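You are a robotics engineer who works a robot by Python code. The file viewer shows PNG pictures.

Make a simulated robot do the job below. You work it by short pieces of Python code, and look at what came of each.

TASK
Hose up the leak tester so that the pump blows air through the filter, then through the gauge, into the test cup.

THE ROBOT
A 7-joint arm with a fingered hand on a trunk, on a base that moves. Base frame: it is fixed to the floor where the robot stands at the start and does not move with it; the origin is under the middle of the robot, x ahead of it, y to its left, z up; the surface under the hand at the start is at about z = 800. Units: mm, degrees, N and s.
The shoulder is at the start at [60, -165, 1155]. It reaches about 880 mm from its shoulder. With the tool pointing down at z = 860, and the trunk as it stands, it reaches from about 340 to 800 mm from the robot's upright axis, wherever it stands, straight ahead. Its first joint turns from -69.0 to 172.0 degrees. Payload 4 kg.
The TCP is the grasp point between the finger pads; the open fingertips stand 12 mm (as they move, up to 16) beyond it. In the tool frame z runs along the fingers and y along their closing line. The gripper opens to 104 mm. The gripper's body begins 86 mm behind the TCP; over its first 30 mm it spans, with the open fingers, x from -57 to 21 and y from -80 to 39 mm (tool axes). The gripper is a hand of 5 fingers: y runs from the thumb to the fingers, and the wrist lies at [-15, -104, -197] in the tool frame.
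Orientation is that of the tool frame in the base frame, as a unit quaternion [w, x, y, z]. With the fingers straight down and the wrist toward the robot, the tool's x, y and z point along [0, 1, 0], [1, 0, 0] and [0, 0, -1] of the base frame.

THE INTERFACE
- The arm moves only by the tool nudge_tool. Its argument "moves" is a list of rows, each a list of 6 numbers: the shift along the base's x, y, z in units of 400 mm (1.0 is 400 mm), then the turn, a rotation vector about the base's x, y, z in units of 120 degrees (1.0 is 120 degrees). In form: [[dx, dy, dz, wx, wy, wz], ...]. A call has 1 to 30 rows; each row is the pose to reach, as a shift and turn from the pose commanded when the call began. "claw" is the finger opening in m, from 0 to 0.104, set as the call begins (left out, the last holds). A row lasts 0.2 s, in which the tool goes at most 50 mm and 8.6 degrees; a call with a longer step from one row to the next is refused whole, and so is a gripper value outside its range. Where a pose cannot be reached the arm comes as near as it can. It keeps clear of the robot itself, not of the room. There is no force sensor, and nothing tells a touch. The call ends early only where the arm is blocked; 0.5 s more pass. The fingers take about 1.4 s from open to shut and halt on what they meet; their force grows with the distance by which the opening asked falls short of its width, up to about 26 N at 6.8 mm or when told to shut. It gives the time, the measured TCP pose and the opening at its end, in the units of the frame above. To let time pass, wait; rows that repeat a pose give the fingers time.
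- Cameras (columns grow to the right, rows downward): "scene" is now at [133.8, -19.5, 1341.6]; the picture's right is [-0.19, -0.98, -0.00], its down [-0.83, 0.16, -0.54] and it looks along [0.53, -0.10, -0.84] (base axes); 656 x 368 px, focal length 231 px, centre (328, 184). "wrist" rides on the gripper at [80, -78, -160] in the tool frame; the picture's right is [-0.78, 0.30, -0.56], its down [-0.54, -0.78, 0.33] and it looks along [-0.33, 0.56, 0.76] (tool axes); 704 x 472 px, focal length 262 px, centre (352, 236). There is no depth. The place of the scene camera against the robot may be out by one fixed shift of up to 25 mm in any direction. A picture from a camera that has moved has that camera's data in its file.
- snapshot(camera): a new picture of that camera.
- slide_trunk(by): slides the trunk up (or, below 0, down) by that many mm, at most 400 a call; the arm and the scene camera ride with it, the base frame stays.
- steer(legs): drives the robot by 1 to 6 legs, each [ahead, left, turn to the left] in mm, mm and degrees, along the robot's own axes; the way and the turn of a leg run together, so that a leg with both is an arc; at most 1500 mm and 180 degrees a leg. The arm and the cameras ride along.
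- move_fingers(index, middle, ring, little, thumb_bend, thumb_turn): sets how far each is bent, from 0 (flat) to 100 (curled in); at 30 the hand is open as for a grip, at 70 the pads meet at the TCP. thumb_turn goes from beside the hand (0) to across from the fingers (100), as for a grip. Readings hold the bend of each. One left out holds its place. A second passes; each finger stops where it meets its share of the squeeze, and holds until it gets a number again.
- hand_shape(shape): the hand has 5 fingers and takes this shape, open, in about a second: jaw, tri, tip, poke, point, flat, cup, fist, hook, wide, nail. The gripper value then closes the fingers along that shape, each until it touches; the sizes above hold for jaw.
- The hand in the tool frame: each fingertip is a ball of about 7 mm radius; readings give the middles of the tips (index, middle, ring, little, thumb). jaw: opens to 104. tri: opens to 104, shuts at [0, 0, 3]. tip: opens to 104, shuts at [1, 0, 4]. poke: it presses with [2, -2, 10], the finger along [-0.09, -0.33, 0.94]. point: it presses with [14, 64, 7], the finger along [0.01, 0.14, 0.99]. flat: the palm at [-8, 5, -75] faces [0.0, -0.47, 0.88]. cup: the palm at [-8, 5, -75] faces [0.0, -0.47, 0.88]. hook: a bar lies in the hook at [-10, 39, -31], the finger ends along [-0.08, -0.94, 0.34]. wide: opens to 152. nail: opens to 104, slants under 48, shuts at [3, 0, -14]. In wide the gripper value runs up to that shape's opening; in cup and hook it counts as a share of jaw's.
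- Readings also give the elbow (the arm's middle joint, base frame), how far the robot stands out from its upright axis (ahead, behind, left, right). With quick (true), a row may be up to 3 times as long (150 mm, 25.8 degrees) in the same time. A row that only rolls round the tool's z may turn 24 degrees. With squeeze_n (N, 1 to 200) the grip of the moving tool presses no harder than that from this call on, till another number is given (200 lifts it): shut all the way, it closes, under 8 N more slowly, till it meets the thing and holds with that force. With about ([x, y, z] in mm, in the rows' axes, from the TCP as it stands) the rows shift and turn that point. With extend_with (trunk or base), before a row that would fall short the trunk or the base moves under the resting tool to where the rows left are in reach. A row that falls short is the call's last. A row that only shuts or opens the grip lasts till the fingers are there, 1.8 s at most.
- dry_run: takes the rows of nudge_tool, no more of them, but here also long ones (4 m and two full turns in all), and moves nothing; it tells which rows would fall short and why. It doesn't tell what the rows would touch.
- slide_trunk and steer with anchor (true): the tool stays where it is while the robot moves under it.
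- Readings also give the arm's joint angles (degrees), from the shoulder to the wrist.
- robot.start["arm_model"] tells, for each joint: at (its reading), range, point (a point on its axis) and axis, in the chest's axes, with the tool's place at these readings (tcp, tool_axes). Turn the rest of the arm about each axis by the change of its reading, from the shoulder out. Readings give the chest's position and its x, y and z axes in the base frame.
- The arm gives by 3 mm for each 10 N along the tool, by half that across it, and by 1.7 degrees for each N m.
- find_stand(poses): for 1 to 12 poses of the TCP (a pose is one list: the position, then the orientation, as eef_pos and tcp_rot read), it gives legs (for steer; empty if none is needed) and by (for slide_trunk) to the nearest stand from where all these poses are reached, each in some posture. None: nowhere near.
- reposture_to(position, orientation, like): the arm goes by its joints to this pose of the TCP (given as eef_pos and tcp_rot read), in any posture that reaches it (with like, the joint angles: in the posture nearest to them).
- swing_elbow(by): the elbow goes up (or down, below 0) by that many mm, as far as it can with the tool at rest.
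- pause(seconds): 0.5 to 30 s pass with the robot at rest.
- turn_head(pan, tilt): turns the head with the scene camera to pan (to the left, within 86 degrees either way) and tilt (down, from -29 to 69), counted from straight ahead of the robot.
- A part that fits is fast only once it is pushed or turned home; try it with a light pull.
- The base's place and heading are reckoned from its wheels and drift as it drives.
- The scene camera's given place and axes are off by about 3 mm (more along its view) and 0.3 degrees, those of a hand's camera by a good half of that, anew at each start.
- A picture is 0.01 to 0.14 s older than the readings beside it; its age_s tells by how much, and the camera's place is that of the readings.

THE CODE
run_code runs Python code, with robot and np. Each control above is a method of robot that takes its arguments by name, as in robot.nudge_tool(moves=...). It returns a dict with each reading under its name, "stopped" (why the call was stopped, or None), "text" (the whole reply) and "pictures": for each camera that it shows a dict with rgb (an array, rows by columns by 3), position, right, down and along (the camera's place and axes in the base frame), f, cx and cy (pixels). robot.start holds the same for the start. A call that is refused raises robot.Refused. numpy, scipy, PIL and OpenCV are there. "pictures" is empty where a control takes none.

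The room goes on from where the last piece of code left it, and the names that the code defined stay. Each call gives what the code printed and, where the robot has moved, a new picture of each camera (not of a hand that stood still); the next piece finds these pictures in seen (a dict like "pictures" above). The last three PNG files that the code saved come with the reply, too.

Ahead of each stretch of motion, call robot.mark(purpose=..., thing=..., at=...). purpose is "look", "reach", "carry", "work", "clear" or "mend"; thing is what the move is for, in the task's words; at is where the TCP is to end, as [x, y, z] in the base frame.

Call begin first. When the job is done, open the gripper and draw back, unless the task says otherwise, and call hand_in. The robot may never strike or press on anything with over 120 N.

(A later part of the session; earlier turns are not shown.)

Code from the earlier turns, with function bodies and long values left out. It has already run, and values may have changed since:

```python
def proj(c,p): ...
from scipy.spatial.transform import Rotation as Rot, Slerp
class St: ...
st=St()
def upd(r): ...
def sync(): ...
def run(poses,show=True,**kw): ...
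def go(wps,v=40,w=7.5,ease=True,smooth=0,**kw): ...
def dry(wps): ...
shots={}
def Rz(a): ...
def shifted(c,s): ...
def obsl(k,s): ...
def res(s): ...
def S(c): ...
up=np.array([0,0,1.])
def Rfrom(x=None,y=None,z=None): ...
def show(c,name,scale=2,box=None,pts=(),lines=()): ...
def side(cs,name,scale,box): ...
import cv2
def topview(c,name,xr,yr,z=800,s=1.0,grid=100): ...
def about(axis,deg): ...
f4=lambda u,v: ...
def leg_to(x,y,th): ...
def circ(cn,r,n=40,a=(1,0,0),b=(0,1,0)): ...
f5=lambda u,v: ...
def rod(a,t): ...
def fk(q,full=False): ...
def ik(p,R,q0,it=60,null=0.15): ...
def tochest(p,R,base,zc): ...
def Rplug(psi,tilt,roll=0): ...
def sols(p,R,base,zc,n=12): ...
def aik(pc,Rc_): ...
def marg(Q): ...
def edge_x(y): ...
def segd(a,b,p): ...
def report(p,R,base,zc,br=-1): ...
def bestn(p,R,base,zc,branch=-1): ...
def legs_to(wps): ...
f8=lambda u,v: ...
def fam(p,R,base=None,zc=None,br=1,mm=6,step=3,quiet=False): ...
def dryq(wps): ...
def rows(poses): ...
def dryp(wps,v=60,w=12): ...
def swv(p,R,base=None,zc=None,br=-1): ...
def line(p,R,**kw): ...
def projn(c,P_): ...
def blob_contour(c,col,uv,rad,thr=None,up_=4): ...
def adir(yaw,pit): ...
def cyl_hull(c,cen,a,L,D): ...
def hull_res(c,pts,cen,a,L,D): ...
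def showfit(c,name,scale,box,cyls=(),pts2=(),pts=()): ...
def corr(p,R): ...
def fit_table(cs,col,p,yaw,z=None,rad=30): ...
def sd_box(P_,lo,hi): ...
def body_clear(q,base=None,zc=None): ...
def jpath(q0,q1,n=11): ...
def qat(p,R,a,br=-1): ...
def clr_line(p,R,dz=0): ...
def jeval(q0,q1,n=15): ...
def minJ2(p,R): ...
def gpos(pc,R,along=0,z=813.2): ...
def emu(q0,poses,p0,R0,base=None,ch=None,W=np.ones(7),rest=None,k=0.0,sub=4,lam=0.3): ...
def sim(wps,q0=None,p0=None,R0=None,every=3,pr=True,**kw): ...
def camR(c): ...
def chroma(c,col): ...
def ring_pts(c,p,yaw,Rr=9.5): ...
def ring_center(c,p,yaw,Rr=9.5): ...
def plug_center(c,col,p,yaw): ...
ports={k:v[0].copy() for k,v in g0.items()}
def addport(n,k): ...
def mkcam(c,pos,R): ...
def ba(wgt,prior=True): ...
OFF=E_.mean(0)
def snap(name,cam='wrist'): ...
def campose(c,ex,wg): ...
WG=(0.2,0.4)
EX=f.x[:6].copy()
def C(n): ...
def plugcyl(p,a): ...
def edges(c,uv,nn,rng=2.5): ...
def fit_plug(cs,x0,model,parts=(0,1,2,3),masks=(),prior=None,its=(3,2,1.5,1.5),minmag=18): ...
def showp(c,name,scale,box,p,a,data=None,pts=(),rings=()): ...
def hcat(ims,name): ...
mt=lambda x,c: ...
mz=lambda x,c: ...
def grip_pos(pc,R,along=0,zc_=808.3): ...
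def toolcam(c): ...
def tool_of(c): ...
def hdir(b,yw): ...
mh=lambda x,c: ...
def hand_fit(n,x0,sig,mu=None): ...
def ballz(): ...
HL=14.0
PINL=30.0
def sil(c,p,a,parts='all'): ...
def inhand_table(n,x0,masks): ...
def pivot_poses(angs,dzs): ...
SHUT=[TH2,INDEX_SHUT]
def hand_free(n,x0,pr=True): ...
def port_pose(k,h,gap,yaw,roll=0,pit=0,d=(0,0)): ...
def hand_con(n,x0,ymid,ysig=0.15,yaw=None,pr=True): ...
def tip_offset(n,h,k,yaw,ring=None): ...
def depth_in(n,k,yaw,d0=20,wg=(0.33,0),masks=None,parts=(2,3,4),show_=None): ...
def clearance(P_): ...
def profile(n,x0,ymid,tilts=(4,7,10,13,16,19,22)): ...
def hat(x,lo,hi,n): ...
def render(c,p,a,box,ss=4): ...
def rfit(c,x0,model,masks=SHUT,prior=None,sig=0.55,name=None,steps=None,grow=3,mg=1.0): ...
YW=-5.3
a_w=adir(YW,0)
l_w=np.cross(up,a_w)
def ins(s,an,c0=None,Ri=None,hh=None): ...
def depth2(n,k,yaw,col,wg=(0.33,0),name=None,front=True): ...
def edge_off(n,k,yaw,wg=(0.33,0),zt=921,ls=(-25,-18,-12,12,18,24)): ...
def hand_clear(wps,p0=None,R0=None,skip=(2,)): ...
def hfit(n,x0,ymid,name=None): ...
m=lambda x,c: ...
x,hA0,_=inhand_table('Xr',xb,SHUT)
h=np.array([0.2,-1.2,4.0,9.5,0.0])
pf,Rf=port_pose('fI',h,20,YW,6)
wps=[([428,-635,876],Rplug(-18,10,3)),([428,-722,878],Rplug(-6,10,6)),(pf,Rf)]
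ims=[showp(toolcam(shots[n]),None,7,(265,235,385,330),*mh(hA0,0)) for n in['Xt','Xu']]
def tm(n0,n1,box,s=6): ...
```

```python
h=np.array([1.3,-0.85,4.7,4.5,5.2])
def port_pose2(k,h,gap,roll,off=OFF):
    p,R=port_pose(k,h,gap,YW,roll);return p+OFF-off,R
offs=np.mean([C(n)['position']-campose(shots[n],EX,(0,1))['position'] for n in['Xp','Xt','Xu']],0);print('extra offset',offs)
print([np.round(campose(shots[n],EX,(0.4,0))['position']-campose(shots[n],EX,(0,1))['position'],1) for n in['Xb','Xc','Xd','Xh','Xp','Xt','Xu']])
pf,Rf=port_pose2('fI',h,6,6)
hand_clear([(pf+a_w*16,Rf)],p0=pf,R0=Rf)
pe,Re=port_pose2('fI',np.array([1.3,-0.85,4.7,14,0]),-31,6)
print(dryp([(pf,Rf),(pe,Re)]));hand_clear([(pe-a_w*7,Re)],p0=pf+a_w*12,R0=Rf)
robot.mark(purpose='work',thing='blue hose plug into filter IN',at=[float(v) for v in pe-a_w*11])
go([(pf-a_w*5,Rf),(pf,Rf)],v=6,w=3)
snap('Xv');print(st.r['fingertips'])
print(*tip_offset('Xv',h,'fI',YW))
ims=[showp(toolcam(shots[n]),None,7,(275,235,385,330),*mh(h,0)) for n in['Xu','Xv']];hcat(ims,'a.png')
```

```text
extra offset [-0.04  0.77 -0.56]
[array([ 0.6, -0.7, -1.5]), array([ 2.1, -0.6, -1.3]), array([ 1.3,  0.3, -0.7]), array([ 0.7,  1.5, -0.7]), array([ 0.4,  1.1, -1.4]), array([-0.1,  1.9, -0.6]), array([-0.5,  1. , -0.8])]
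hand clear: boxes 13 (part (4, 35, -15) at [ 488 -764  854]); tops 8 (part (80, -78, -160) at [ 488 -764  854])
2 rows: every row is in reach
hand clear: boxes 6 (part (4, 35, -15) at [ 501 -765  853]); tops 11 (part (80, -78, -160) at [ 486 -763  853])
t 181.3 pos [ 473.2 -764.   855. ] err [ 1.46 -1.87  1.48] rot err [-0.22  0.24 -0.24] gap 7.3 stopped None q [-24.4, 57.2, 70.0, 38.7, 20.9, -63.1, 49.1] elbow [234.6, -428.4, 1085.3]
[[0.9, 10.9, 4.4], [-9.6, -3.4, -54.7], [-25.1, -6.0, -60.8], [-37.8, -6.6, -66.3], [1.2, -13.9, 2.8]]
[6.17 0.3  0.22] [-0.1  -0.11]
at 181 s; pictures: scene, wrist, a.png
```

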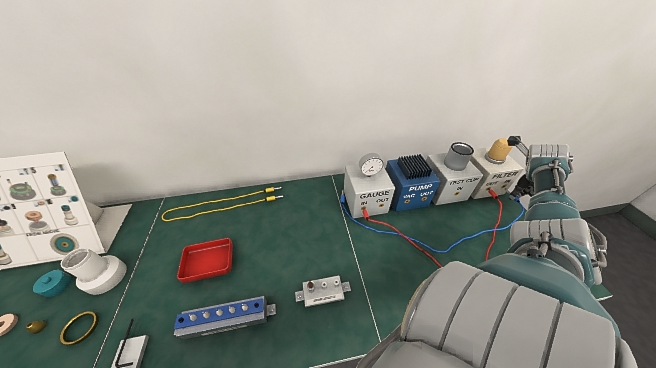

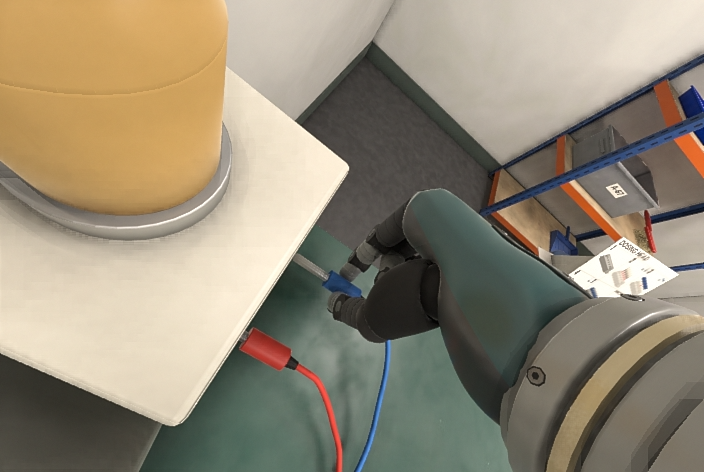

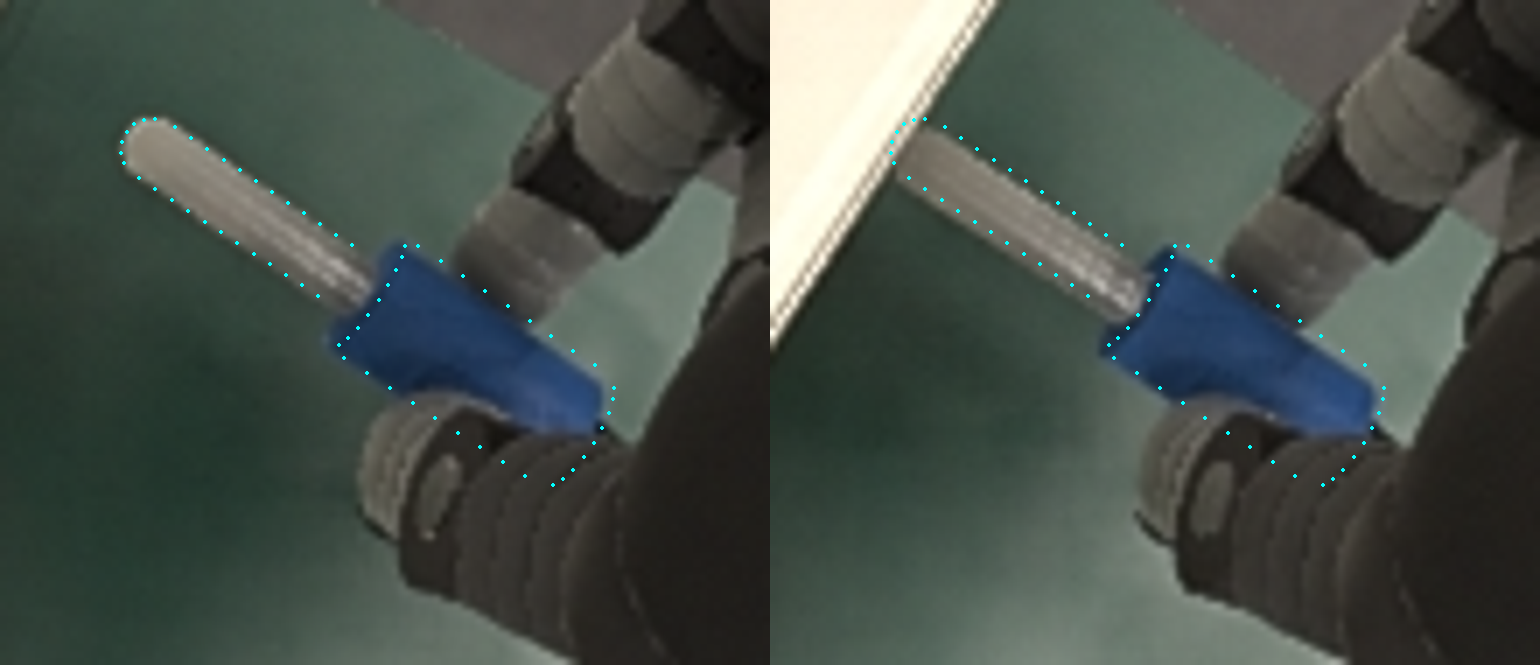

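```python
m=lambda x,c:(ports['fO']+a_w*(x[0]-PINL-HL)+x[1]*l_w,a_w)
for n in['Xp','Xt','Xu','Xv','Xq','Xr','Xs']:
    x,rms,data=fit_plug([C(n)],[19.5,0],m,parts=(2,3,4));print(n,x,round(rms,2))
ct=toolcam(shots['Xv'])
occ=np.array([[270,230],[310,230],[301,252],[290,268],[270,290]],'f4')
for ym in(-0.9,-1.4):
    mm=lambda x,c:(np.array([x[0],ym,x[1]]),hdir(4.8,x[2]))
    x,rms,data=fit_plug([ct],[1.3,5.2,5],mm,masks=SHUT+[occ],parts=(0,2,3,4));hh=np.array([x[0],ym,x[1],4.8,x[2]]);print(hh,round(rms,2),*tip_offset('Xv',hh,'fI',YW))
```

```text
Xp [19.15 -0.1 ] 0.26
Xt [20.19  0.41] 0.25
Xu [19.61  0.13] 0.27
Xv [19.69  0.86] 0.59
Xq [18.68 -0.16] 0.21
Xr [18.69  0.27] 0.24
Xs [18.83 -0.18] 0.19
[ 1.47 -0.9   6.69  4.8   5.65] 0.45 [ 5.85  0.26 -1.99] [-0.52 -0.45]
[ 1.9  -1.4   5.63  4.8   5.67] 0.45 [ 5.55  0.66 -0.86] [-0.54 -0.46]
at 181 s; pictures: none, as the robot has not moved
```

```python
h=np.array([1.7,-1.3,5.6,4.8,5.6])
p0=st.p+0.7*up;Ri=st.R
run([(p0+a_w*s,Ri) for s in(3,6,9,11)])
snap('Xw');print(st.r['fingertips'])
ims=[showp(toolcam(shots[n]),None,7,(275,235,385,330),*mh(h,0)) for n in['Xv','Xw']];hcat(ims,'a.png')
```

```text
t 182.9 pos [ 484.5 -765.1  855.2] err [ 1.81 -1.96  0.98] rot err [-0.22  0.24 -0.24] gap 8.7 stopped None q [-21.6, 59.7, 67.6, 34.3, 20.7, -61.5, 48.9] elbow [248.8, -426.6, 1092.9]
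[[1.1, 10.3, 5.0], [-9.6, -3.4, -54.7], [-25.1, -6.0, -60.8], [-35.6, -6.5, -66.9], [-0.7, -14.1, 2.8]]
at 183 s; pictures: scene, wrist, a.png
```

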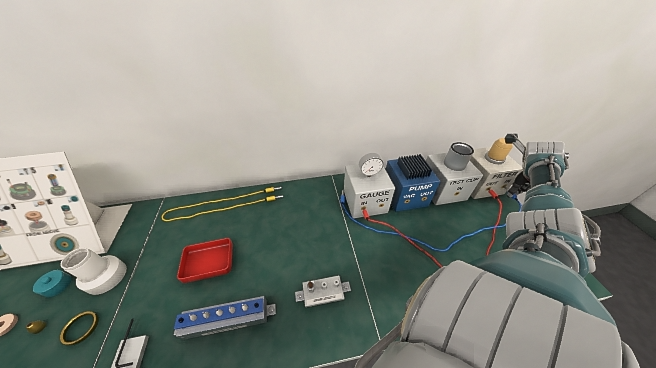

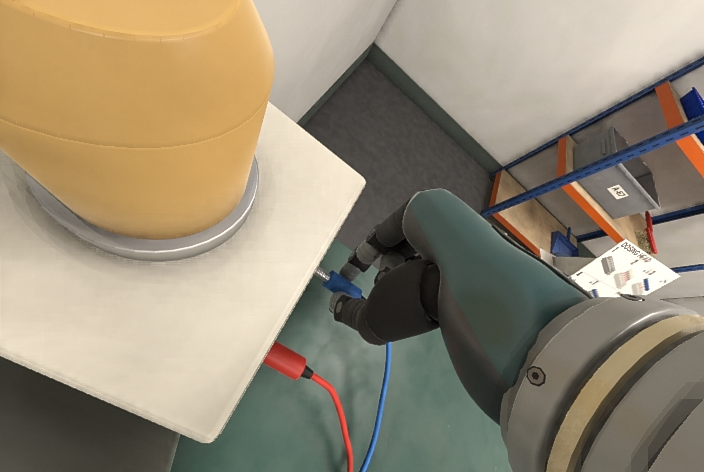

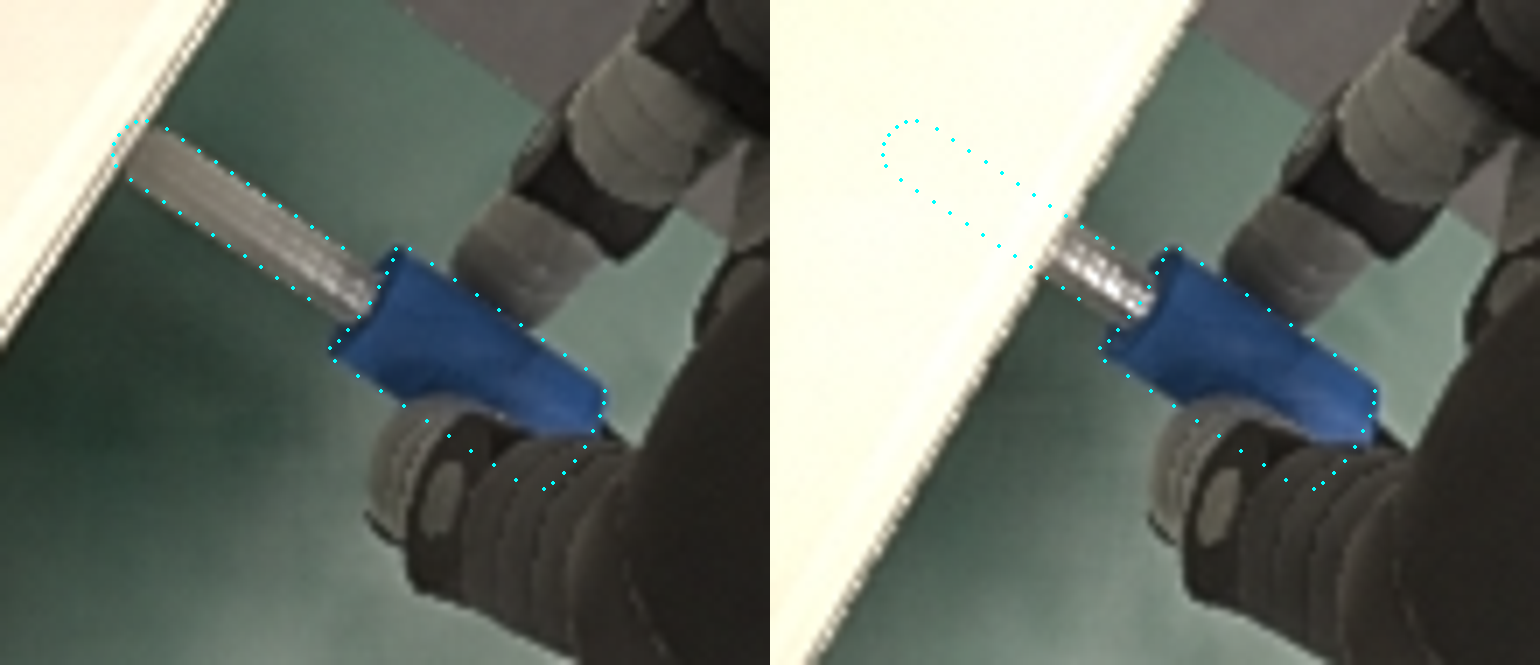

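```python
c0=p0+Ri.apply(h[:3])   # plug middle (command frame) at s=0; pin depth = s-6
Re=port_pose('fI',np.array([0,0,0,14,0]),0,YW,6)[1]
sl=Slerp([0,1],Rot.concatenate([Ri,Re]))
ps=[(c0+a_w*s-sl([f])[0].apply(h[:3]),sl([f])[0]) for s,f in[(14,.15),(17,.45),(20,.8),(22,1)]]
run(ps)
snap('Xx');print(st.r['fingertips'])
depth2('Xx','fI',YW,'b',name='a.png');print(edge_off('Xx','fI',YW,ls=(-18,-12,12,18,24,30)))
def inhand_port(n,k,d0):
    c=C(n);m=lambda x,c:(ports[k]+a_w*(x[0]-PINL-HL)+x[1]*l_w,a_w)
    x,rms,data=fit_plug([c],[d0,0.5],m,parts=(2,3,4),masks=SHUT,prior=lambda x:np.array([(x[0]-d0)*3,x[1]*.3]))
    tp_,tR_=tool_of(c);hp=tR_.inv().apply(m(x,c)[0]-tp_);print(n,'depth, side',x,round(rms,2),'in hand',hp);return hp
hp=inhand_port('Xx','fI',15.5)
```

```text
t 184.2 pos [ 489.5 -765.   854.1] err [-3.17 -1.16  0.28] rot err [-0.1   0.36 -0.21] gap 8.7 stopped None q [-22.1, 55.5, 71.9, 40.1, 19.8, -59.7, 56.6] elbow [232.0, -419.8, 1074.1]
[[1.6, 10.9, 4.2], [-9.6, -3.4, -54.7], [-25.1, -6.0, -60.8], [-35.3, -7.1, -68.3], [-2.3, -14.4, 2.9]]
Xx fI depth by front (9.2, 25.79) by tail (9.5, 34.45)
(array([-1.2, -1.1, -0.9, -0.9, -1. , -1.1]), -1.0, np.float64(7.3))
Xx depth, side [15.23  0.91] 0.26 in hand [ 2.62 -1.68  5.63]
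at 184 s; pictures: scene, wrist, a.png
```

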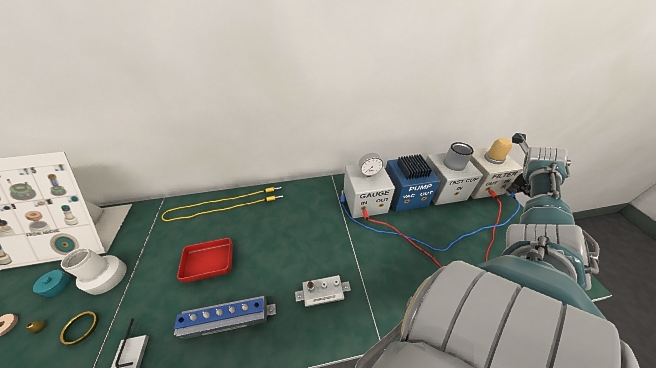

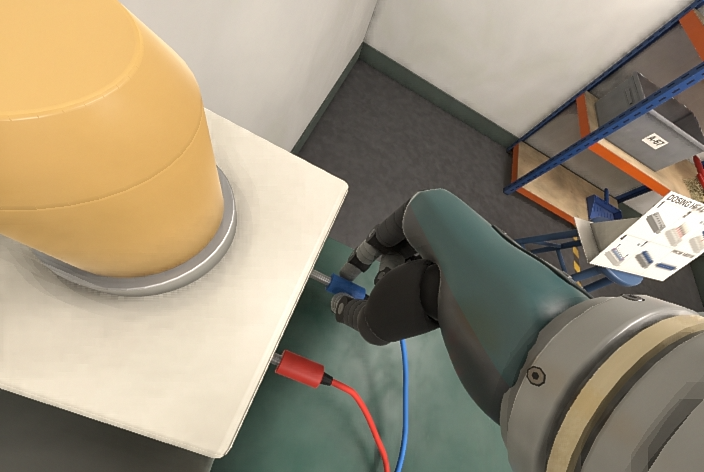

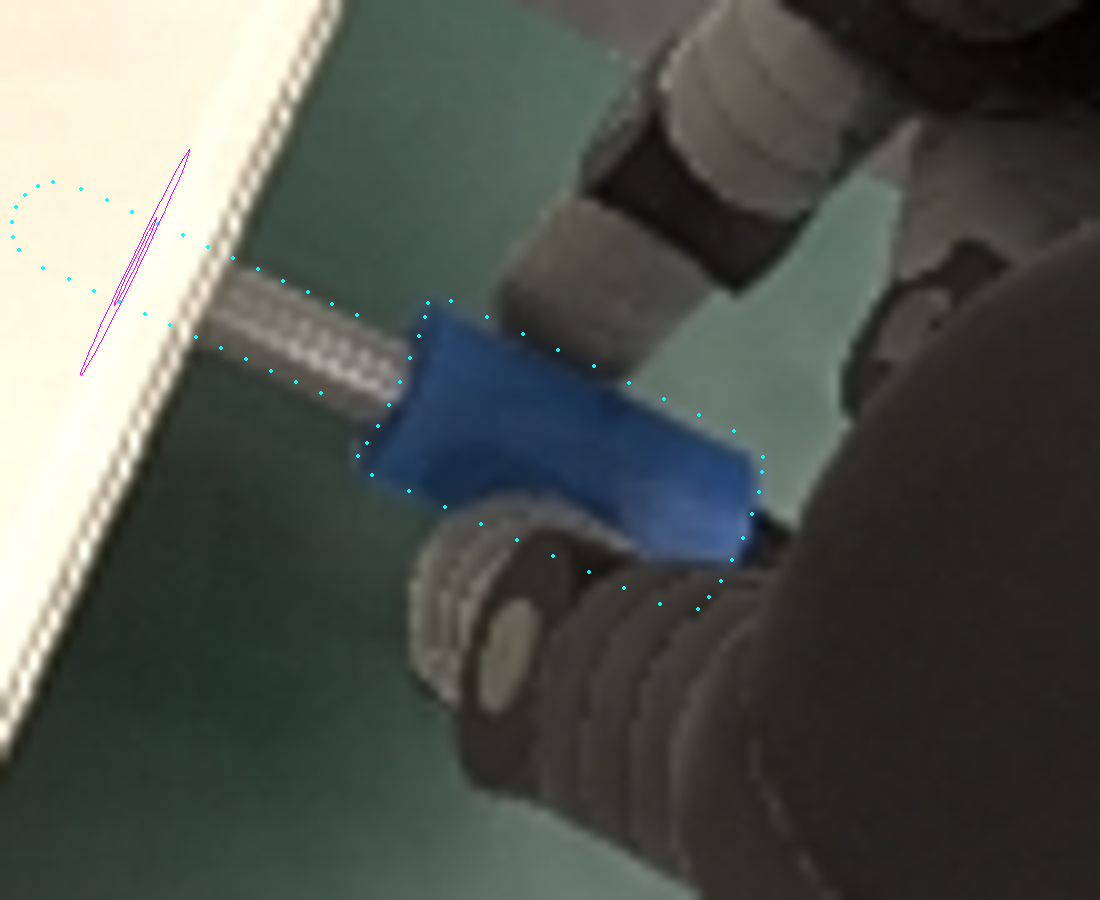

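```python
pe=lambda s,dz=0:(c0+a_w*s-Re.apply(h[:3])+dz*up,Re)
run([pe(21,-0.5),pe(21,-0.5)],claw=0,squeeze_n=20)
run([pe(s,-0.5) for s in(24,27,29.5)])
snap('Xy');print(st.r['fingertips'])
def depth3(n,k,col,name='a.png',ls=(-18,-12,12,18,24)):
    o=depth2(n,k,YW,col,name=name);e=edge_off(n,k,YW,ls=ls);d=(o[3][0]+o[4][0])/2-e[1]-0.2;print('  edge',e,'-> depth',round(d,1));return d
d=depth3('Xy','fI','b');hp=inhand_port('Xy','fI',d)
```

```text
t 185.2 pos [ 489.4 -764.7  853.9] err [-2.28 -0.96  0.58] rot err [-0.1   0.36 -0.21] gap 7.5 stopped None q [-22.1, 55.4, 71.9, 40.2, 19.7, -59.8, 56.8] elbow [235.3, -423.4, 1077.6]
t 186.1 pos [ 492.3 -765.3  853.6] err [-7.84 -0.77  0.28] rot err [ 0.07  0.71 -0.52] gap 7.4 stopped None q [-20.6, 56.9, 70.5, 37.3, 19.4, -59.0, 56.7] elbow [240.0, -421.6, 1080.1]
[[1.0, 10.8, 4.7], [-9.4, -2.2, -59.3], [-24.9, -3.9, -66.6], [-36.4, -5.2, -70.4], [-2.9, -11.1, 1.6]]
Xy fI depth by front (10.9, 18.26) by tail (11.1, 32.48)
  edge (array([-0.5, -0.5, -0.6, -0.6, -0.6]), -0.55, np.float64(11.4)) -> depth 11.4
Xy depth, side [13.89  0.16] 0.87 in hand [-3.1  -1.03  3.73]
at 186 s; pictures: scene, wrist, a.png
```

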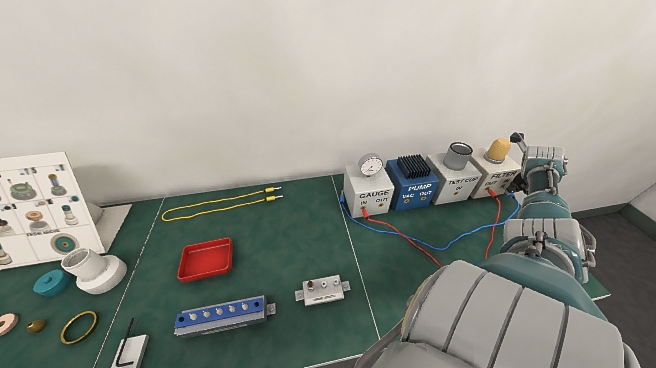

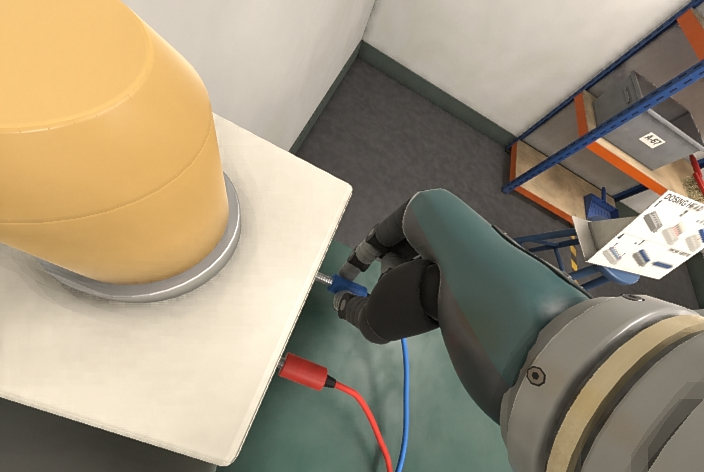

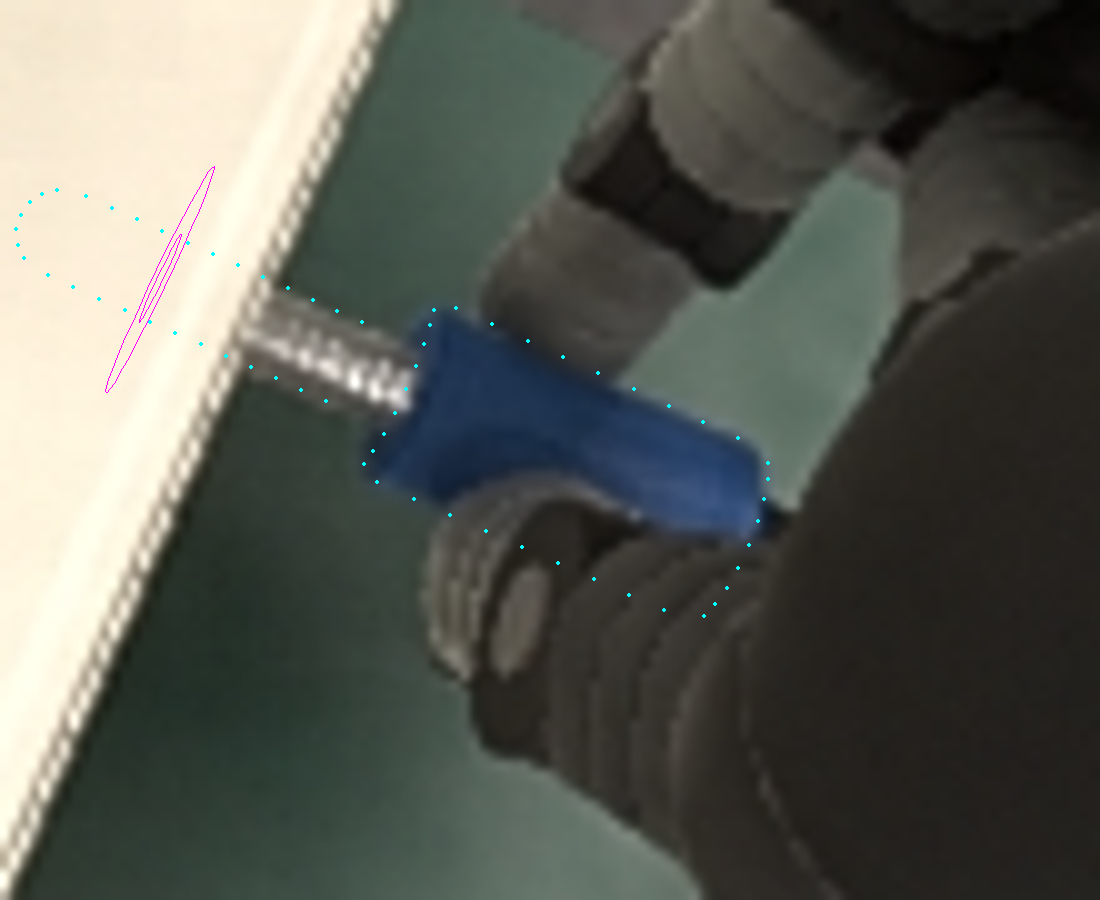

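```python
robot.mark(purpose='mend',thing='blue hose plug canted in filter IN',at=[float(v) for v in pe(19)[0]])
run([pe(s,-0.5) for s in(24,19)])
snap('Xz');print(st.r['fingertips'],st.r['chest position'],st.r['chest axes'])
run([pe(19,-0.5)],claw=0.021)
snap('Ya');print(st.r['fingertips'])
d=depth3('Ya','fI','b');hp=inhand_port('Ya','fI',d)
ims=[showp(toolcam(shots[n]),None,7,(275,235,385,330),None,None) for n in['Xz','Ya']];hcat(ims,'b.png')
```

```text
t 186.9 pos [ 492.2 -763.9  854.5] err [ 2.52 -0.34  1.18] rot err [-0.    0.35 -0.08] gap 7.5 stopped None q [-22.5, 55.1, 72.3, 40.9, 19.7, -60.0, 56.7] elbow [234.3, -417.7, 1074.4]
[[1.8, 10.5, 3.0], [-9.4, -2.2, -59.3], [-24.9, -3.9, -66.6], [-36.4, -5.2, -70.4], [-0.2, -10.9, 2.3]] [15.2, -28.6, 1240.8] [[0.8731, 0.4875, 0.0007], [-0.4875, 0.8731, 0.0049], [0.0017, -0.0046, 1.0]]
t 189.1 pos [ 492.6 -764.4  854.3] err [ 2.92 -0.84  0.98] rot err [ 0.11  0.23 -0.07] gap 18.3 stopped None q [-22.3, 55.2, 72.1, 40.6, 19.8, -59.9, 56.7] elbow [234.0, -422.9, 1071.8]
[[0.1, 17.1, 4.2], [-7.8, -2.8, -48.1], [-24.7, -6.3, -55.6], [-36.1, -8.1, -62.0], [0.4, -18.1, 3.6]]
Ya fI depth by front (10.8, 25.5) by tail (10.9, 31.33)
  edge (array([-0.3, -0.2, -0.4, -0.4, -0.3]), -0.3, np.float64(8.5)) -> depth 11.0
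Ya depth, side [10.82  1.05] 0.39 in hand [-1.32 -1.4   4.81]
at 189 s; pictures: scene, wrist, a.png, b.png
```

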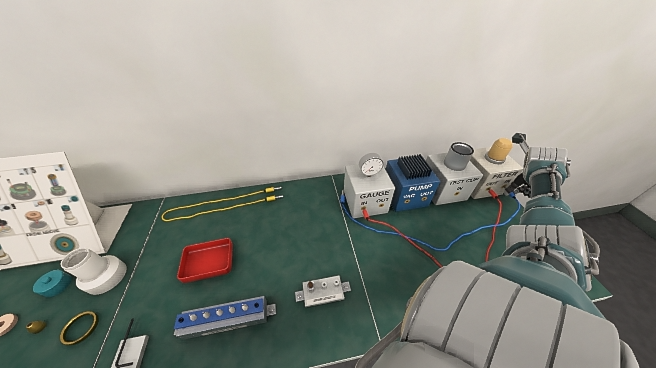

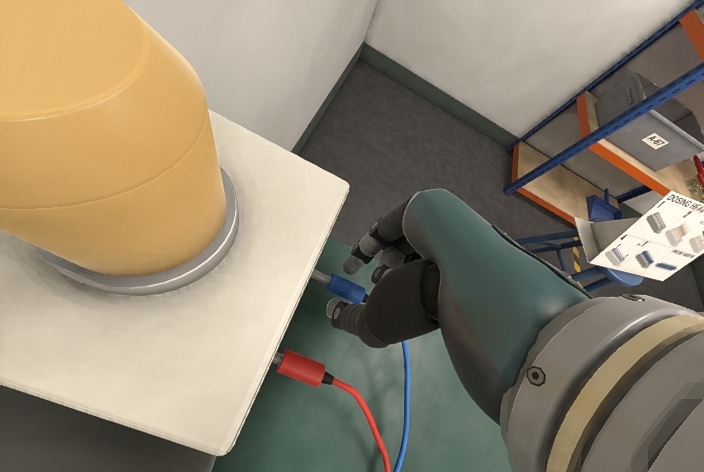

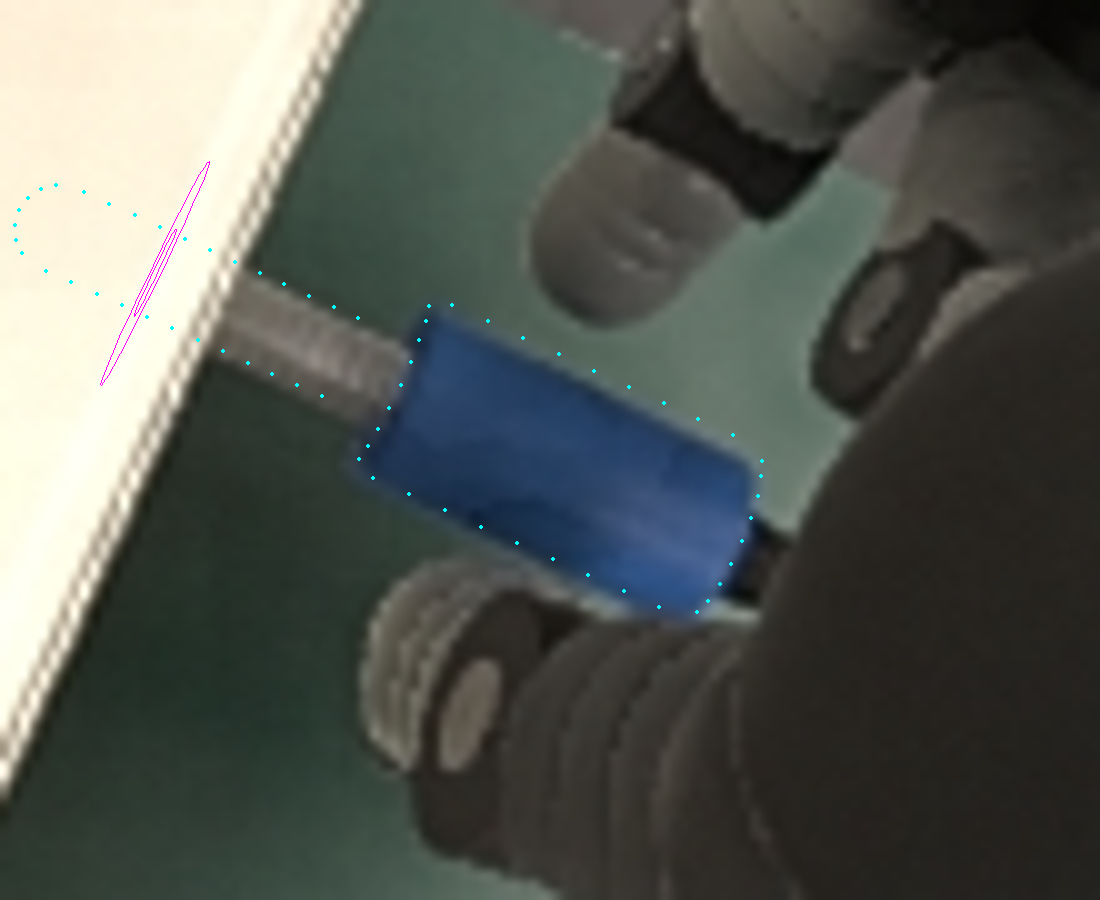

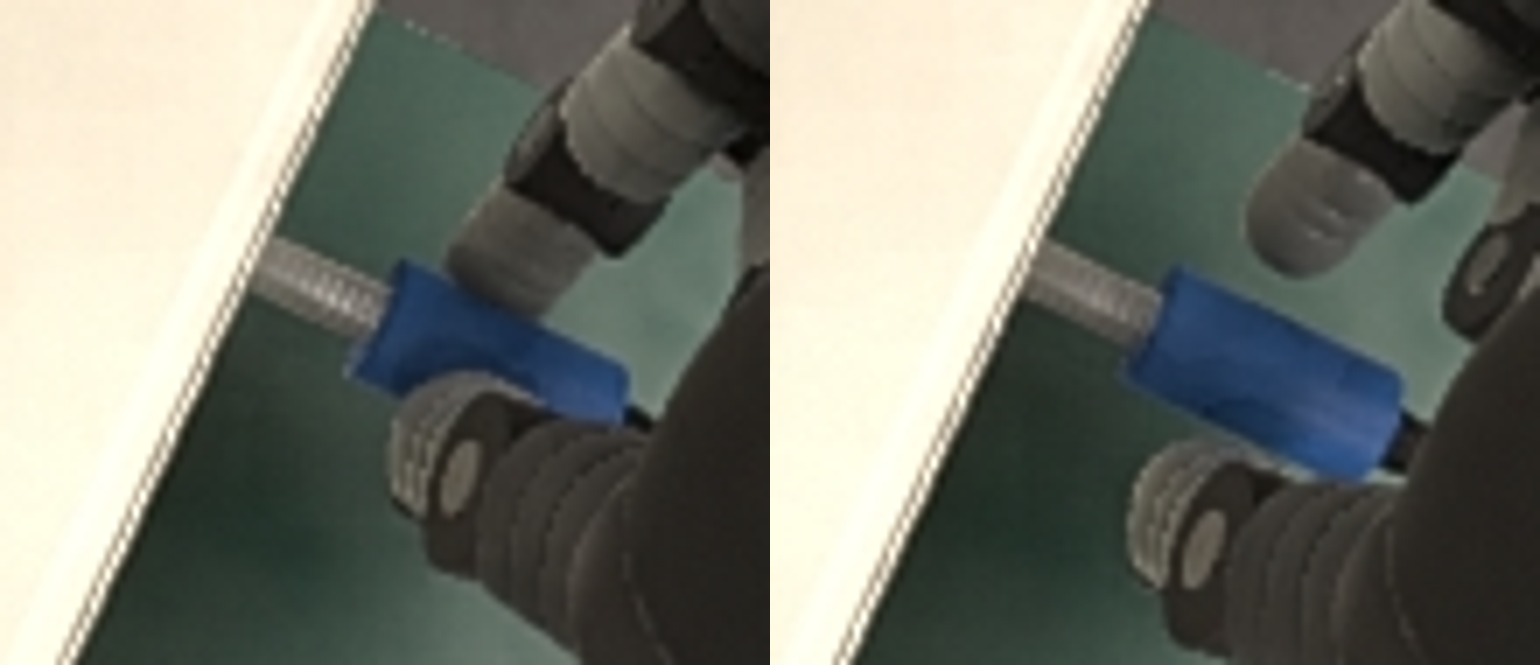

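```python
pg=st.p+st.R.apply([-1.5,-1.0,1.5]);Rg=st.R
run([(pg,Rg)],claw=0.021)
run([(pg,Rg)],claw=0,squeeze_n=26)
snap('Yb');print(st.r['fingertips'])
robot.mark(purpose='work',thing='blue hose plug home into filter IN',at=[float(v) for v in pg+a_w*9])
run([(pg+a_w*s+l_w*0.05*s,Rg) for s in(2,5,8,10)])
snap('Yc');print(st.r['fingertips'])
d=depth3('Yb','fI','b',None);d=depth3('Yc','fI','b');hp=inhand_port('Yc','fI',d)
ims=[showp(toolcam(shots[n]),None,7,(275,235,385,330),None,None) for n in['Yb','Yc']];hcat(ims,'b.png')
```

```text
t 189.5 pos [ 489.9 -762.6  852.5] err [ 1.19 -0.32  0.89] rot err [ 0.11  0.34 -0.06] gap 18.3 stopped None q [-22.4, 54.8, 72.2, 41.0, 19.7, -59.9, 56.7] elbow [231.0, -419.2, 1069.4]
t 190.8 pos [ 490.1 -762.5  852.4] err [ 1.39 -0.22  0.79] rot err [ 0.11  0.34 -0.06] gap 5.8 stopped None q [-22.4, 54.8, 72.1, 41.1, 19.7, -59.9, 56.8] elbow [231.0, -419.2, 1069.4]
[[1.3, 10.8, 3.6], [-7.6, -3.4, -53.4], [-24.4, -7.6, -60.1], [-36.1, -8.2, -67.1], [-0.1, -10.5, 2.6]]
t 191.9 pos [ 493.4 -763.5  851.1] err [-5.31 -0.8  -0.51] rot err [ 0.15  0.58 -0.28] gap 5.8 stopped None q [-20.5, 56.6, 70.4, 37.6, 19.4, -58.9, 56.7] elbow [242.4, -422.4, 1079.4]
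[[1.3, 10.8, 3.6], [-8.7, -1.5, -58.6], [-25.0, -3.8, -65.3], [-36.5, -6.1, -70.9], [-2.6, -11.2, 1.6]]
Yb fI depth by front (10.5, 27.32) by tail (10.4, 25.23)
  edge (array([-0.4, -0.3, -0.4, -0.4, -0.2]), -0.35, np.float64(6.9)) -> depth 10.6
Yc fI depth by front (12.0, 20.94) by tail (11.6, 29.57)
  edge (array([-0.4, -0.6, -0.6, -0.6, -0.6]), -0.6, np.float64(11.3)) -> depth 12.2
Yc depth, side [14.52 -0.77] 0.62 in hand [-1.37  0.72  2.03]
at 192 s; pictures: scene, wrist, a.png, b.png
```

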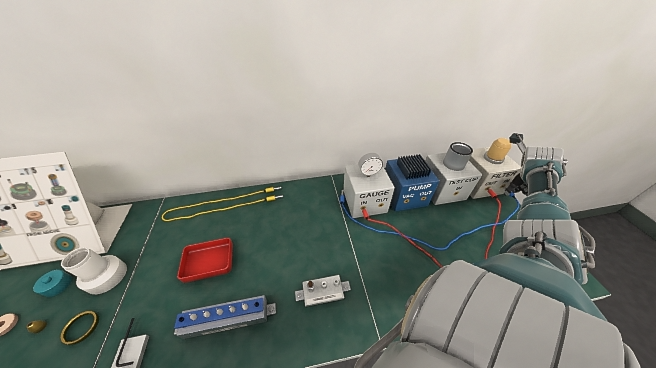

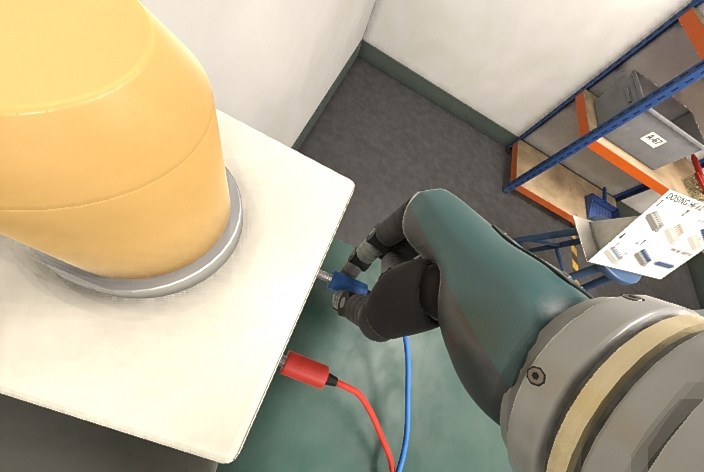

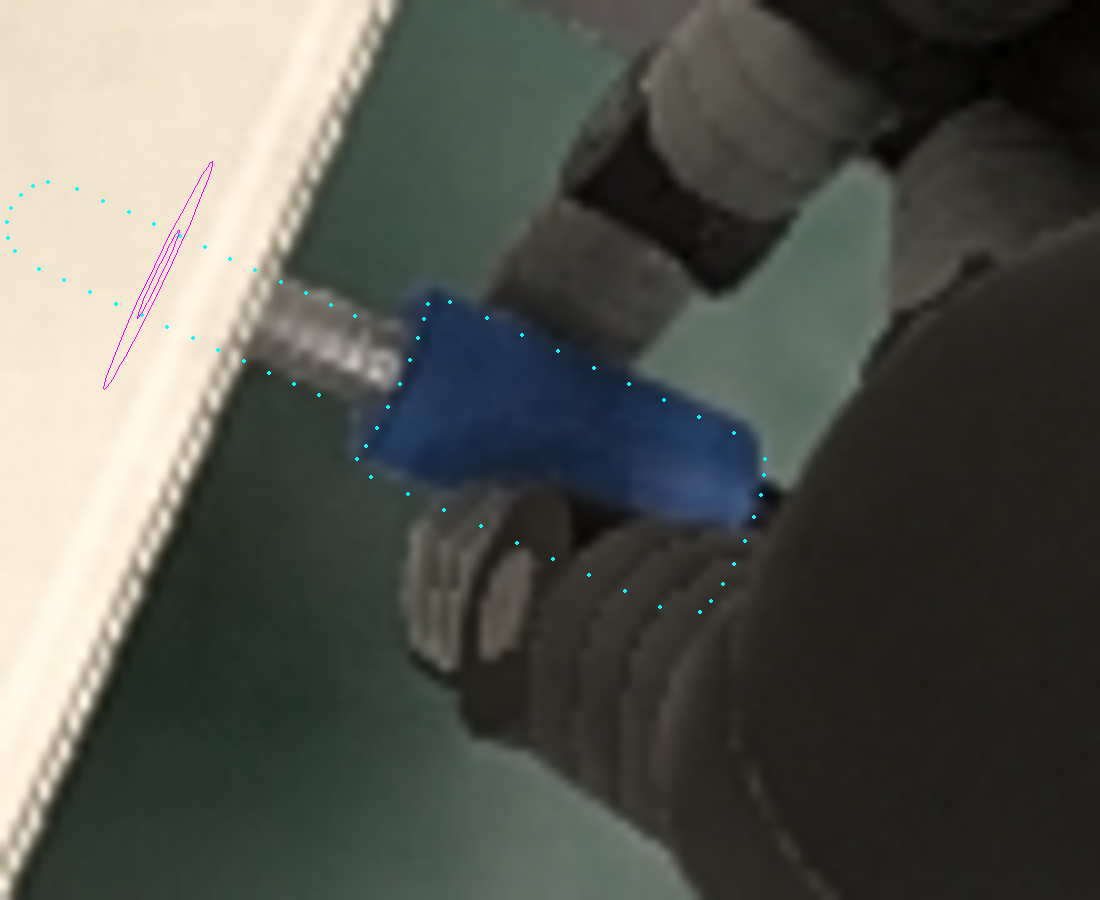

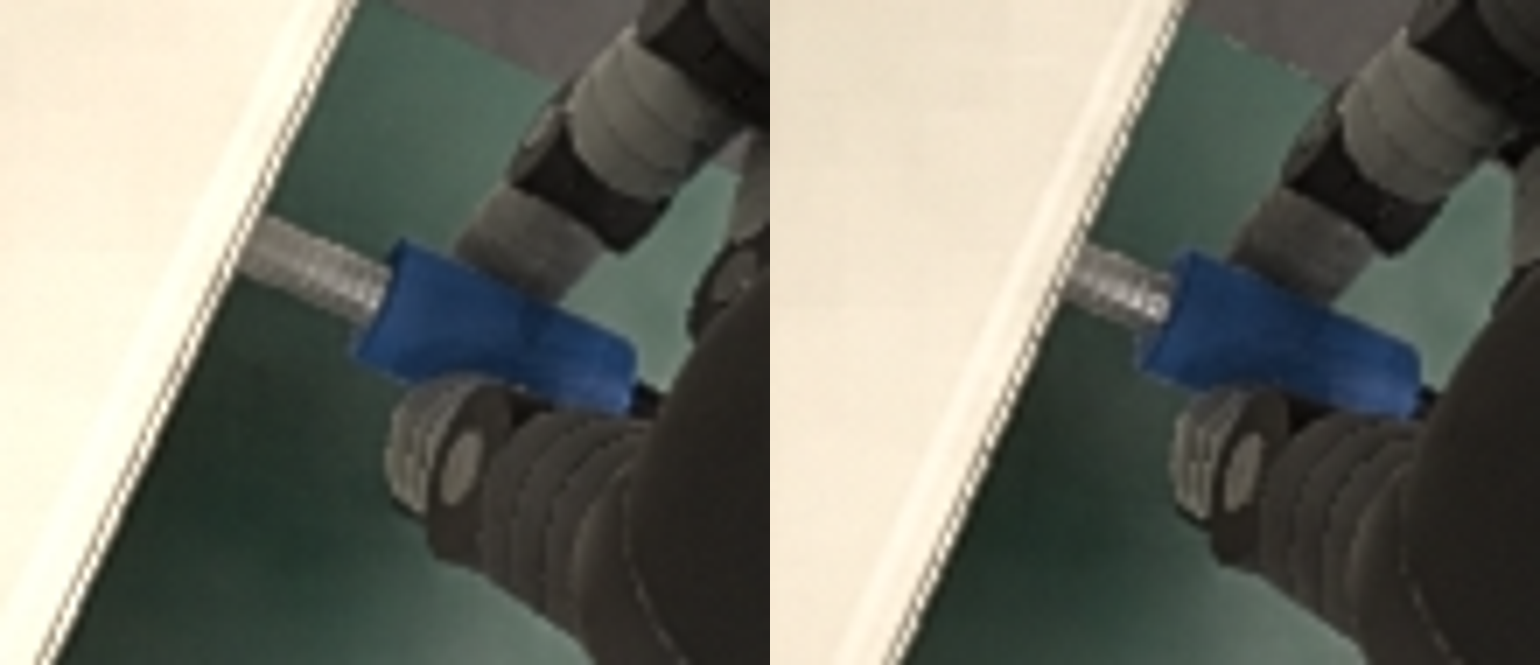

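```python
def cant(n,k,d0,ref=None,name=None):
    c=C(n);m=lambda x,c:(ports[k]+adir(YW+x[2],0)*(x[0]-PINL-HL)+x[1]*l_w,adir(YW+x[2],0))
    occ=projn(c,np.array([[*(ports[k]+a_w*s+l_w*t)[:2],921] for s,t in[(-1.5,-40),(-1.5,60),(30,60),(30,-40)]])).astype('f4')
    x,rms,data=fit_plug([c],[d0,0,0],m,parts=(0,2),masks=SHUT+[occ],prior=lambda x:np.array([(x[0]-d0)*10]))
    body=(m(x,c)[0]-ports[k])@l_w;t=f'{n} {k}: side at mouth {x[1]:.2f} at body {body:.2f} yaw {x[2]:.1f} rms {rms:.2f}'
    if name:
        u,v=proj(c,m(x,c)[0]).astype(int);showp(c,name,10,(u-55,v-45,u+55,v+45),*m(x,c),data[0])
    if ref:
        m2=lambda x,c:(ports[ref]+a_w*(x[0]-PINL-HL)+x[1]*l_w,a_w)
        x2,r2,_=fit_plug([c],[19.5,0],m2,parts=(2,4));t+=f' | ref {x2.round(2)} {r2:.2f}'
    print(t)
for n,d in[('Xx',9.4),('Xy',11),('Xz',11),('Ya',10.9),('Yb',10.5),('Yc',11.8)]: cant(n,'fI',d,'fO','a.png')
for n,d in[('Xe',19),('Xg',17.8),('Xh',16.2),('Xi',19.6),('Xj',18.5)]: cant(n,'fO',d)
```

```text
Xx fI: side at mouth -0.72 at body 0.86 yaw -2.6 rms 0.97 | ref [20.47  0.62] 0.35
Xy fI: side at mouth -0.97 at body 0.06 yaw -1.8 rms 0.72 | ref [22.62  1.31] 0.33
Xz fI: side at mouth -0.15 at body 0.77 yaw -1.6 rms 0.40 | ref [19.74  0.11] 0.35
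Ya fI: side at mouth -0.01 at body 0.99 yaw -1.7 rms 0.24 | ref [19.54  0.33] 0.33
Yb fI: side at mouth 0.15 at body 0.02 yaw 0.2 rms 0.29 | ref [19.57  0.8 ] 0.31
Yc fI: side at mouth -1.75 at body -0.65 yaw -1.9 rms 0.85 | ref [21.95  0.98] 0.32
Xe fO: side at mouth 1.05 at body 0.84 yaw 0.5 rms 0.14
Xg fO: side at mouth 1.19 at body 2.12 yaw -2.0 rms 0.48
Xh fO: side at mouth -0.02 at body 0.26 yaw -0.6 rms 0.13
Xi fO: side at mouth 0.45 at body 0.08 yaw 0.9 rms 0.00
Xj fO: side at mouth 0.60 at body 1.01 yaw -0.9 rms 0.50
at 192 s; pictures: a.png
```

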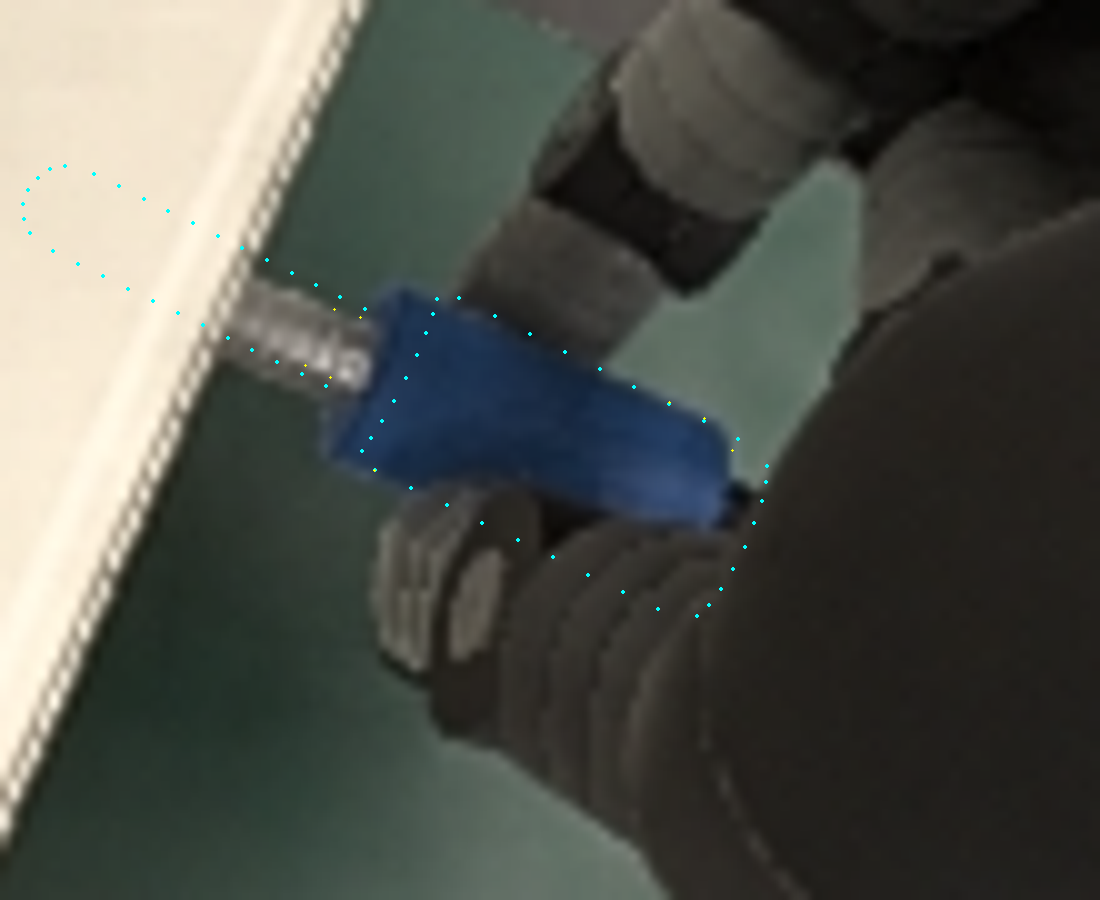

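```python
run([(pg+a_w*10+l_w*1.8-up*0.3,Rg),(pg+a_w*11+l_w*3.0-up*0.6,Rg),(pg+a_w*13+l_w*3.0-up*0.6,Rg)])
snap('Yd');print(st.r['fingertips'])
WG0=WG;WG=(0.33,0)
d=depth3('Yd','fI','b');cant('Yd','fI',d,'fO');cant('Yc','fI',11.8,'fO')
```

```text
t 193.0 pos [ 498.6 -763.   851.6] err [-3.33 -2.51  0.59] rot err [ 0.03  0.47 -0.3 ] gap 5.9 stopped None q [-20.0, 56.6, 69.9, 37.8, 19.0, -59.0, 57.3] elbow [242.6, -418.5, 1076.3]
[[1.3, 10.8, 3.6], [-8.7, -1.5, -58.6], [-26.3, -4.9, -64.8], [-36.5, -6.1, -70.9], [-1.8, -10.2, 3.0]]
Yd fI depth by front (18.2, 22.7) by tail (17.6, 32.09)
  edge (array([-0.2, -0.2, -0.1, -0.3, -0.4]), -0.2, np.float64(16.1)) -> depth 17.9
Yd fI: side at mouth -1.51 at body -0.06 yaw -3.2 rms 0.15 | ref [19.9  -0.13] 0.31
Yc fI: side at mouth -0.83 at body -1.04 yaw 0.4 rms 0.67 | ref [19.49  0.46] 0.33
at 193 s; pictures: scene, wrist, a.png
```

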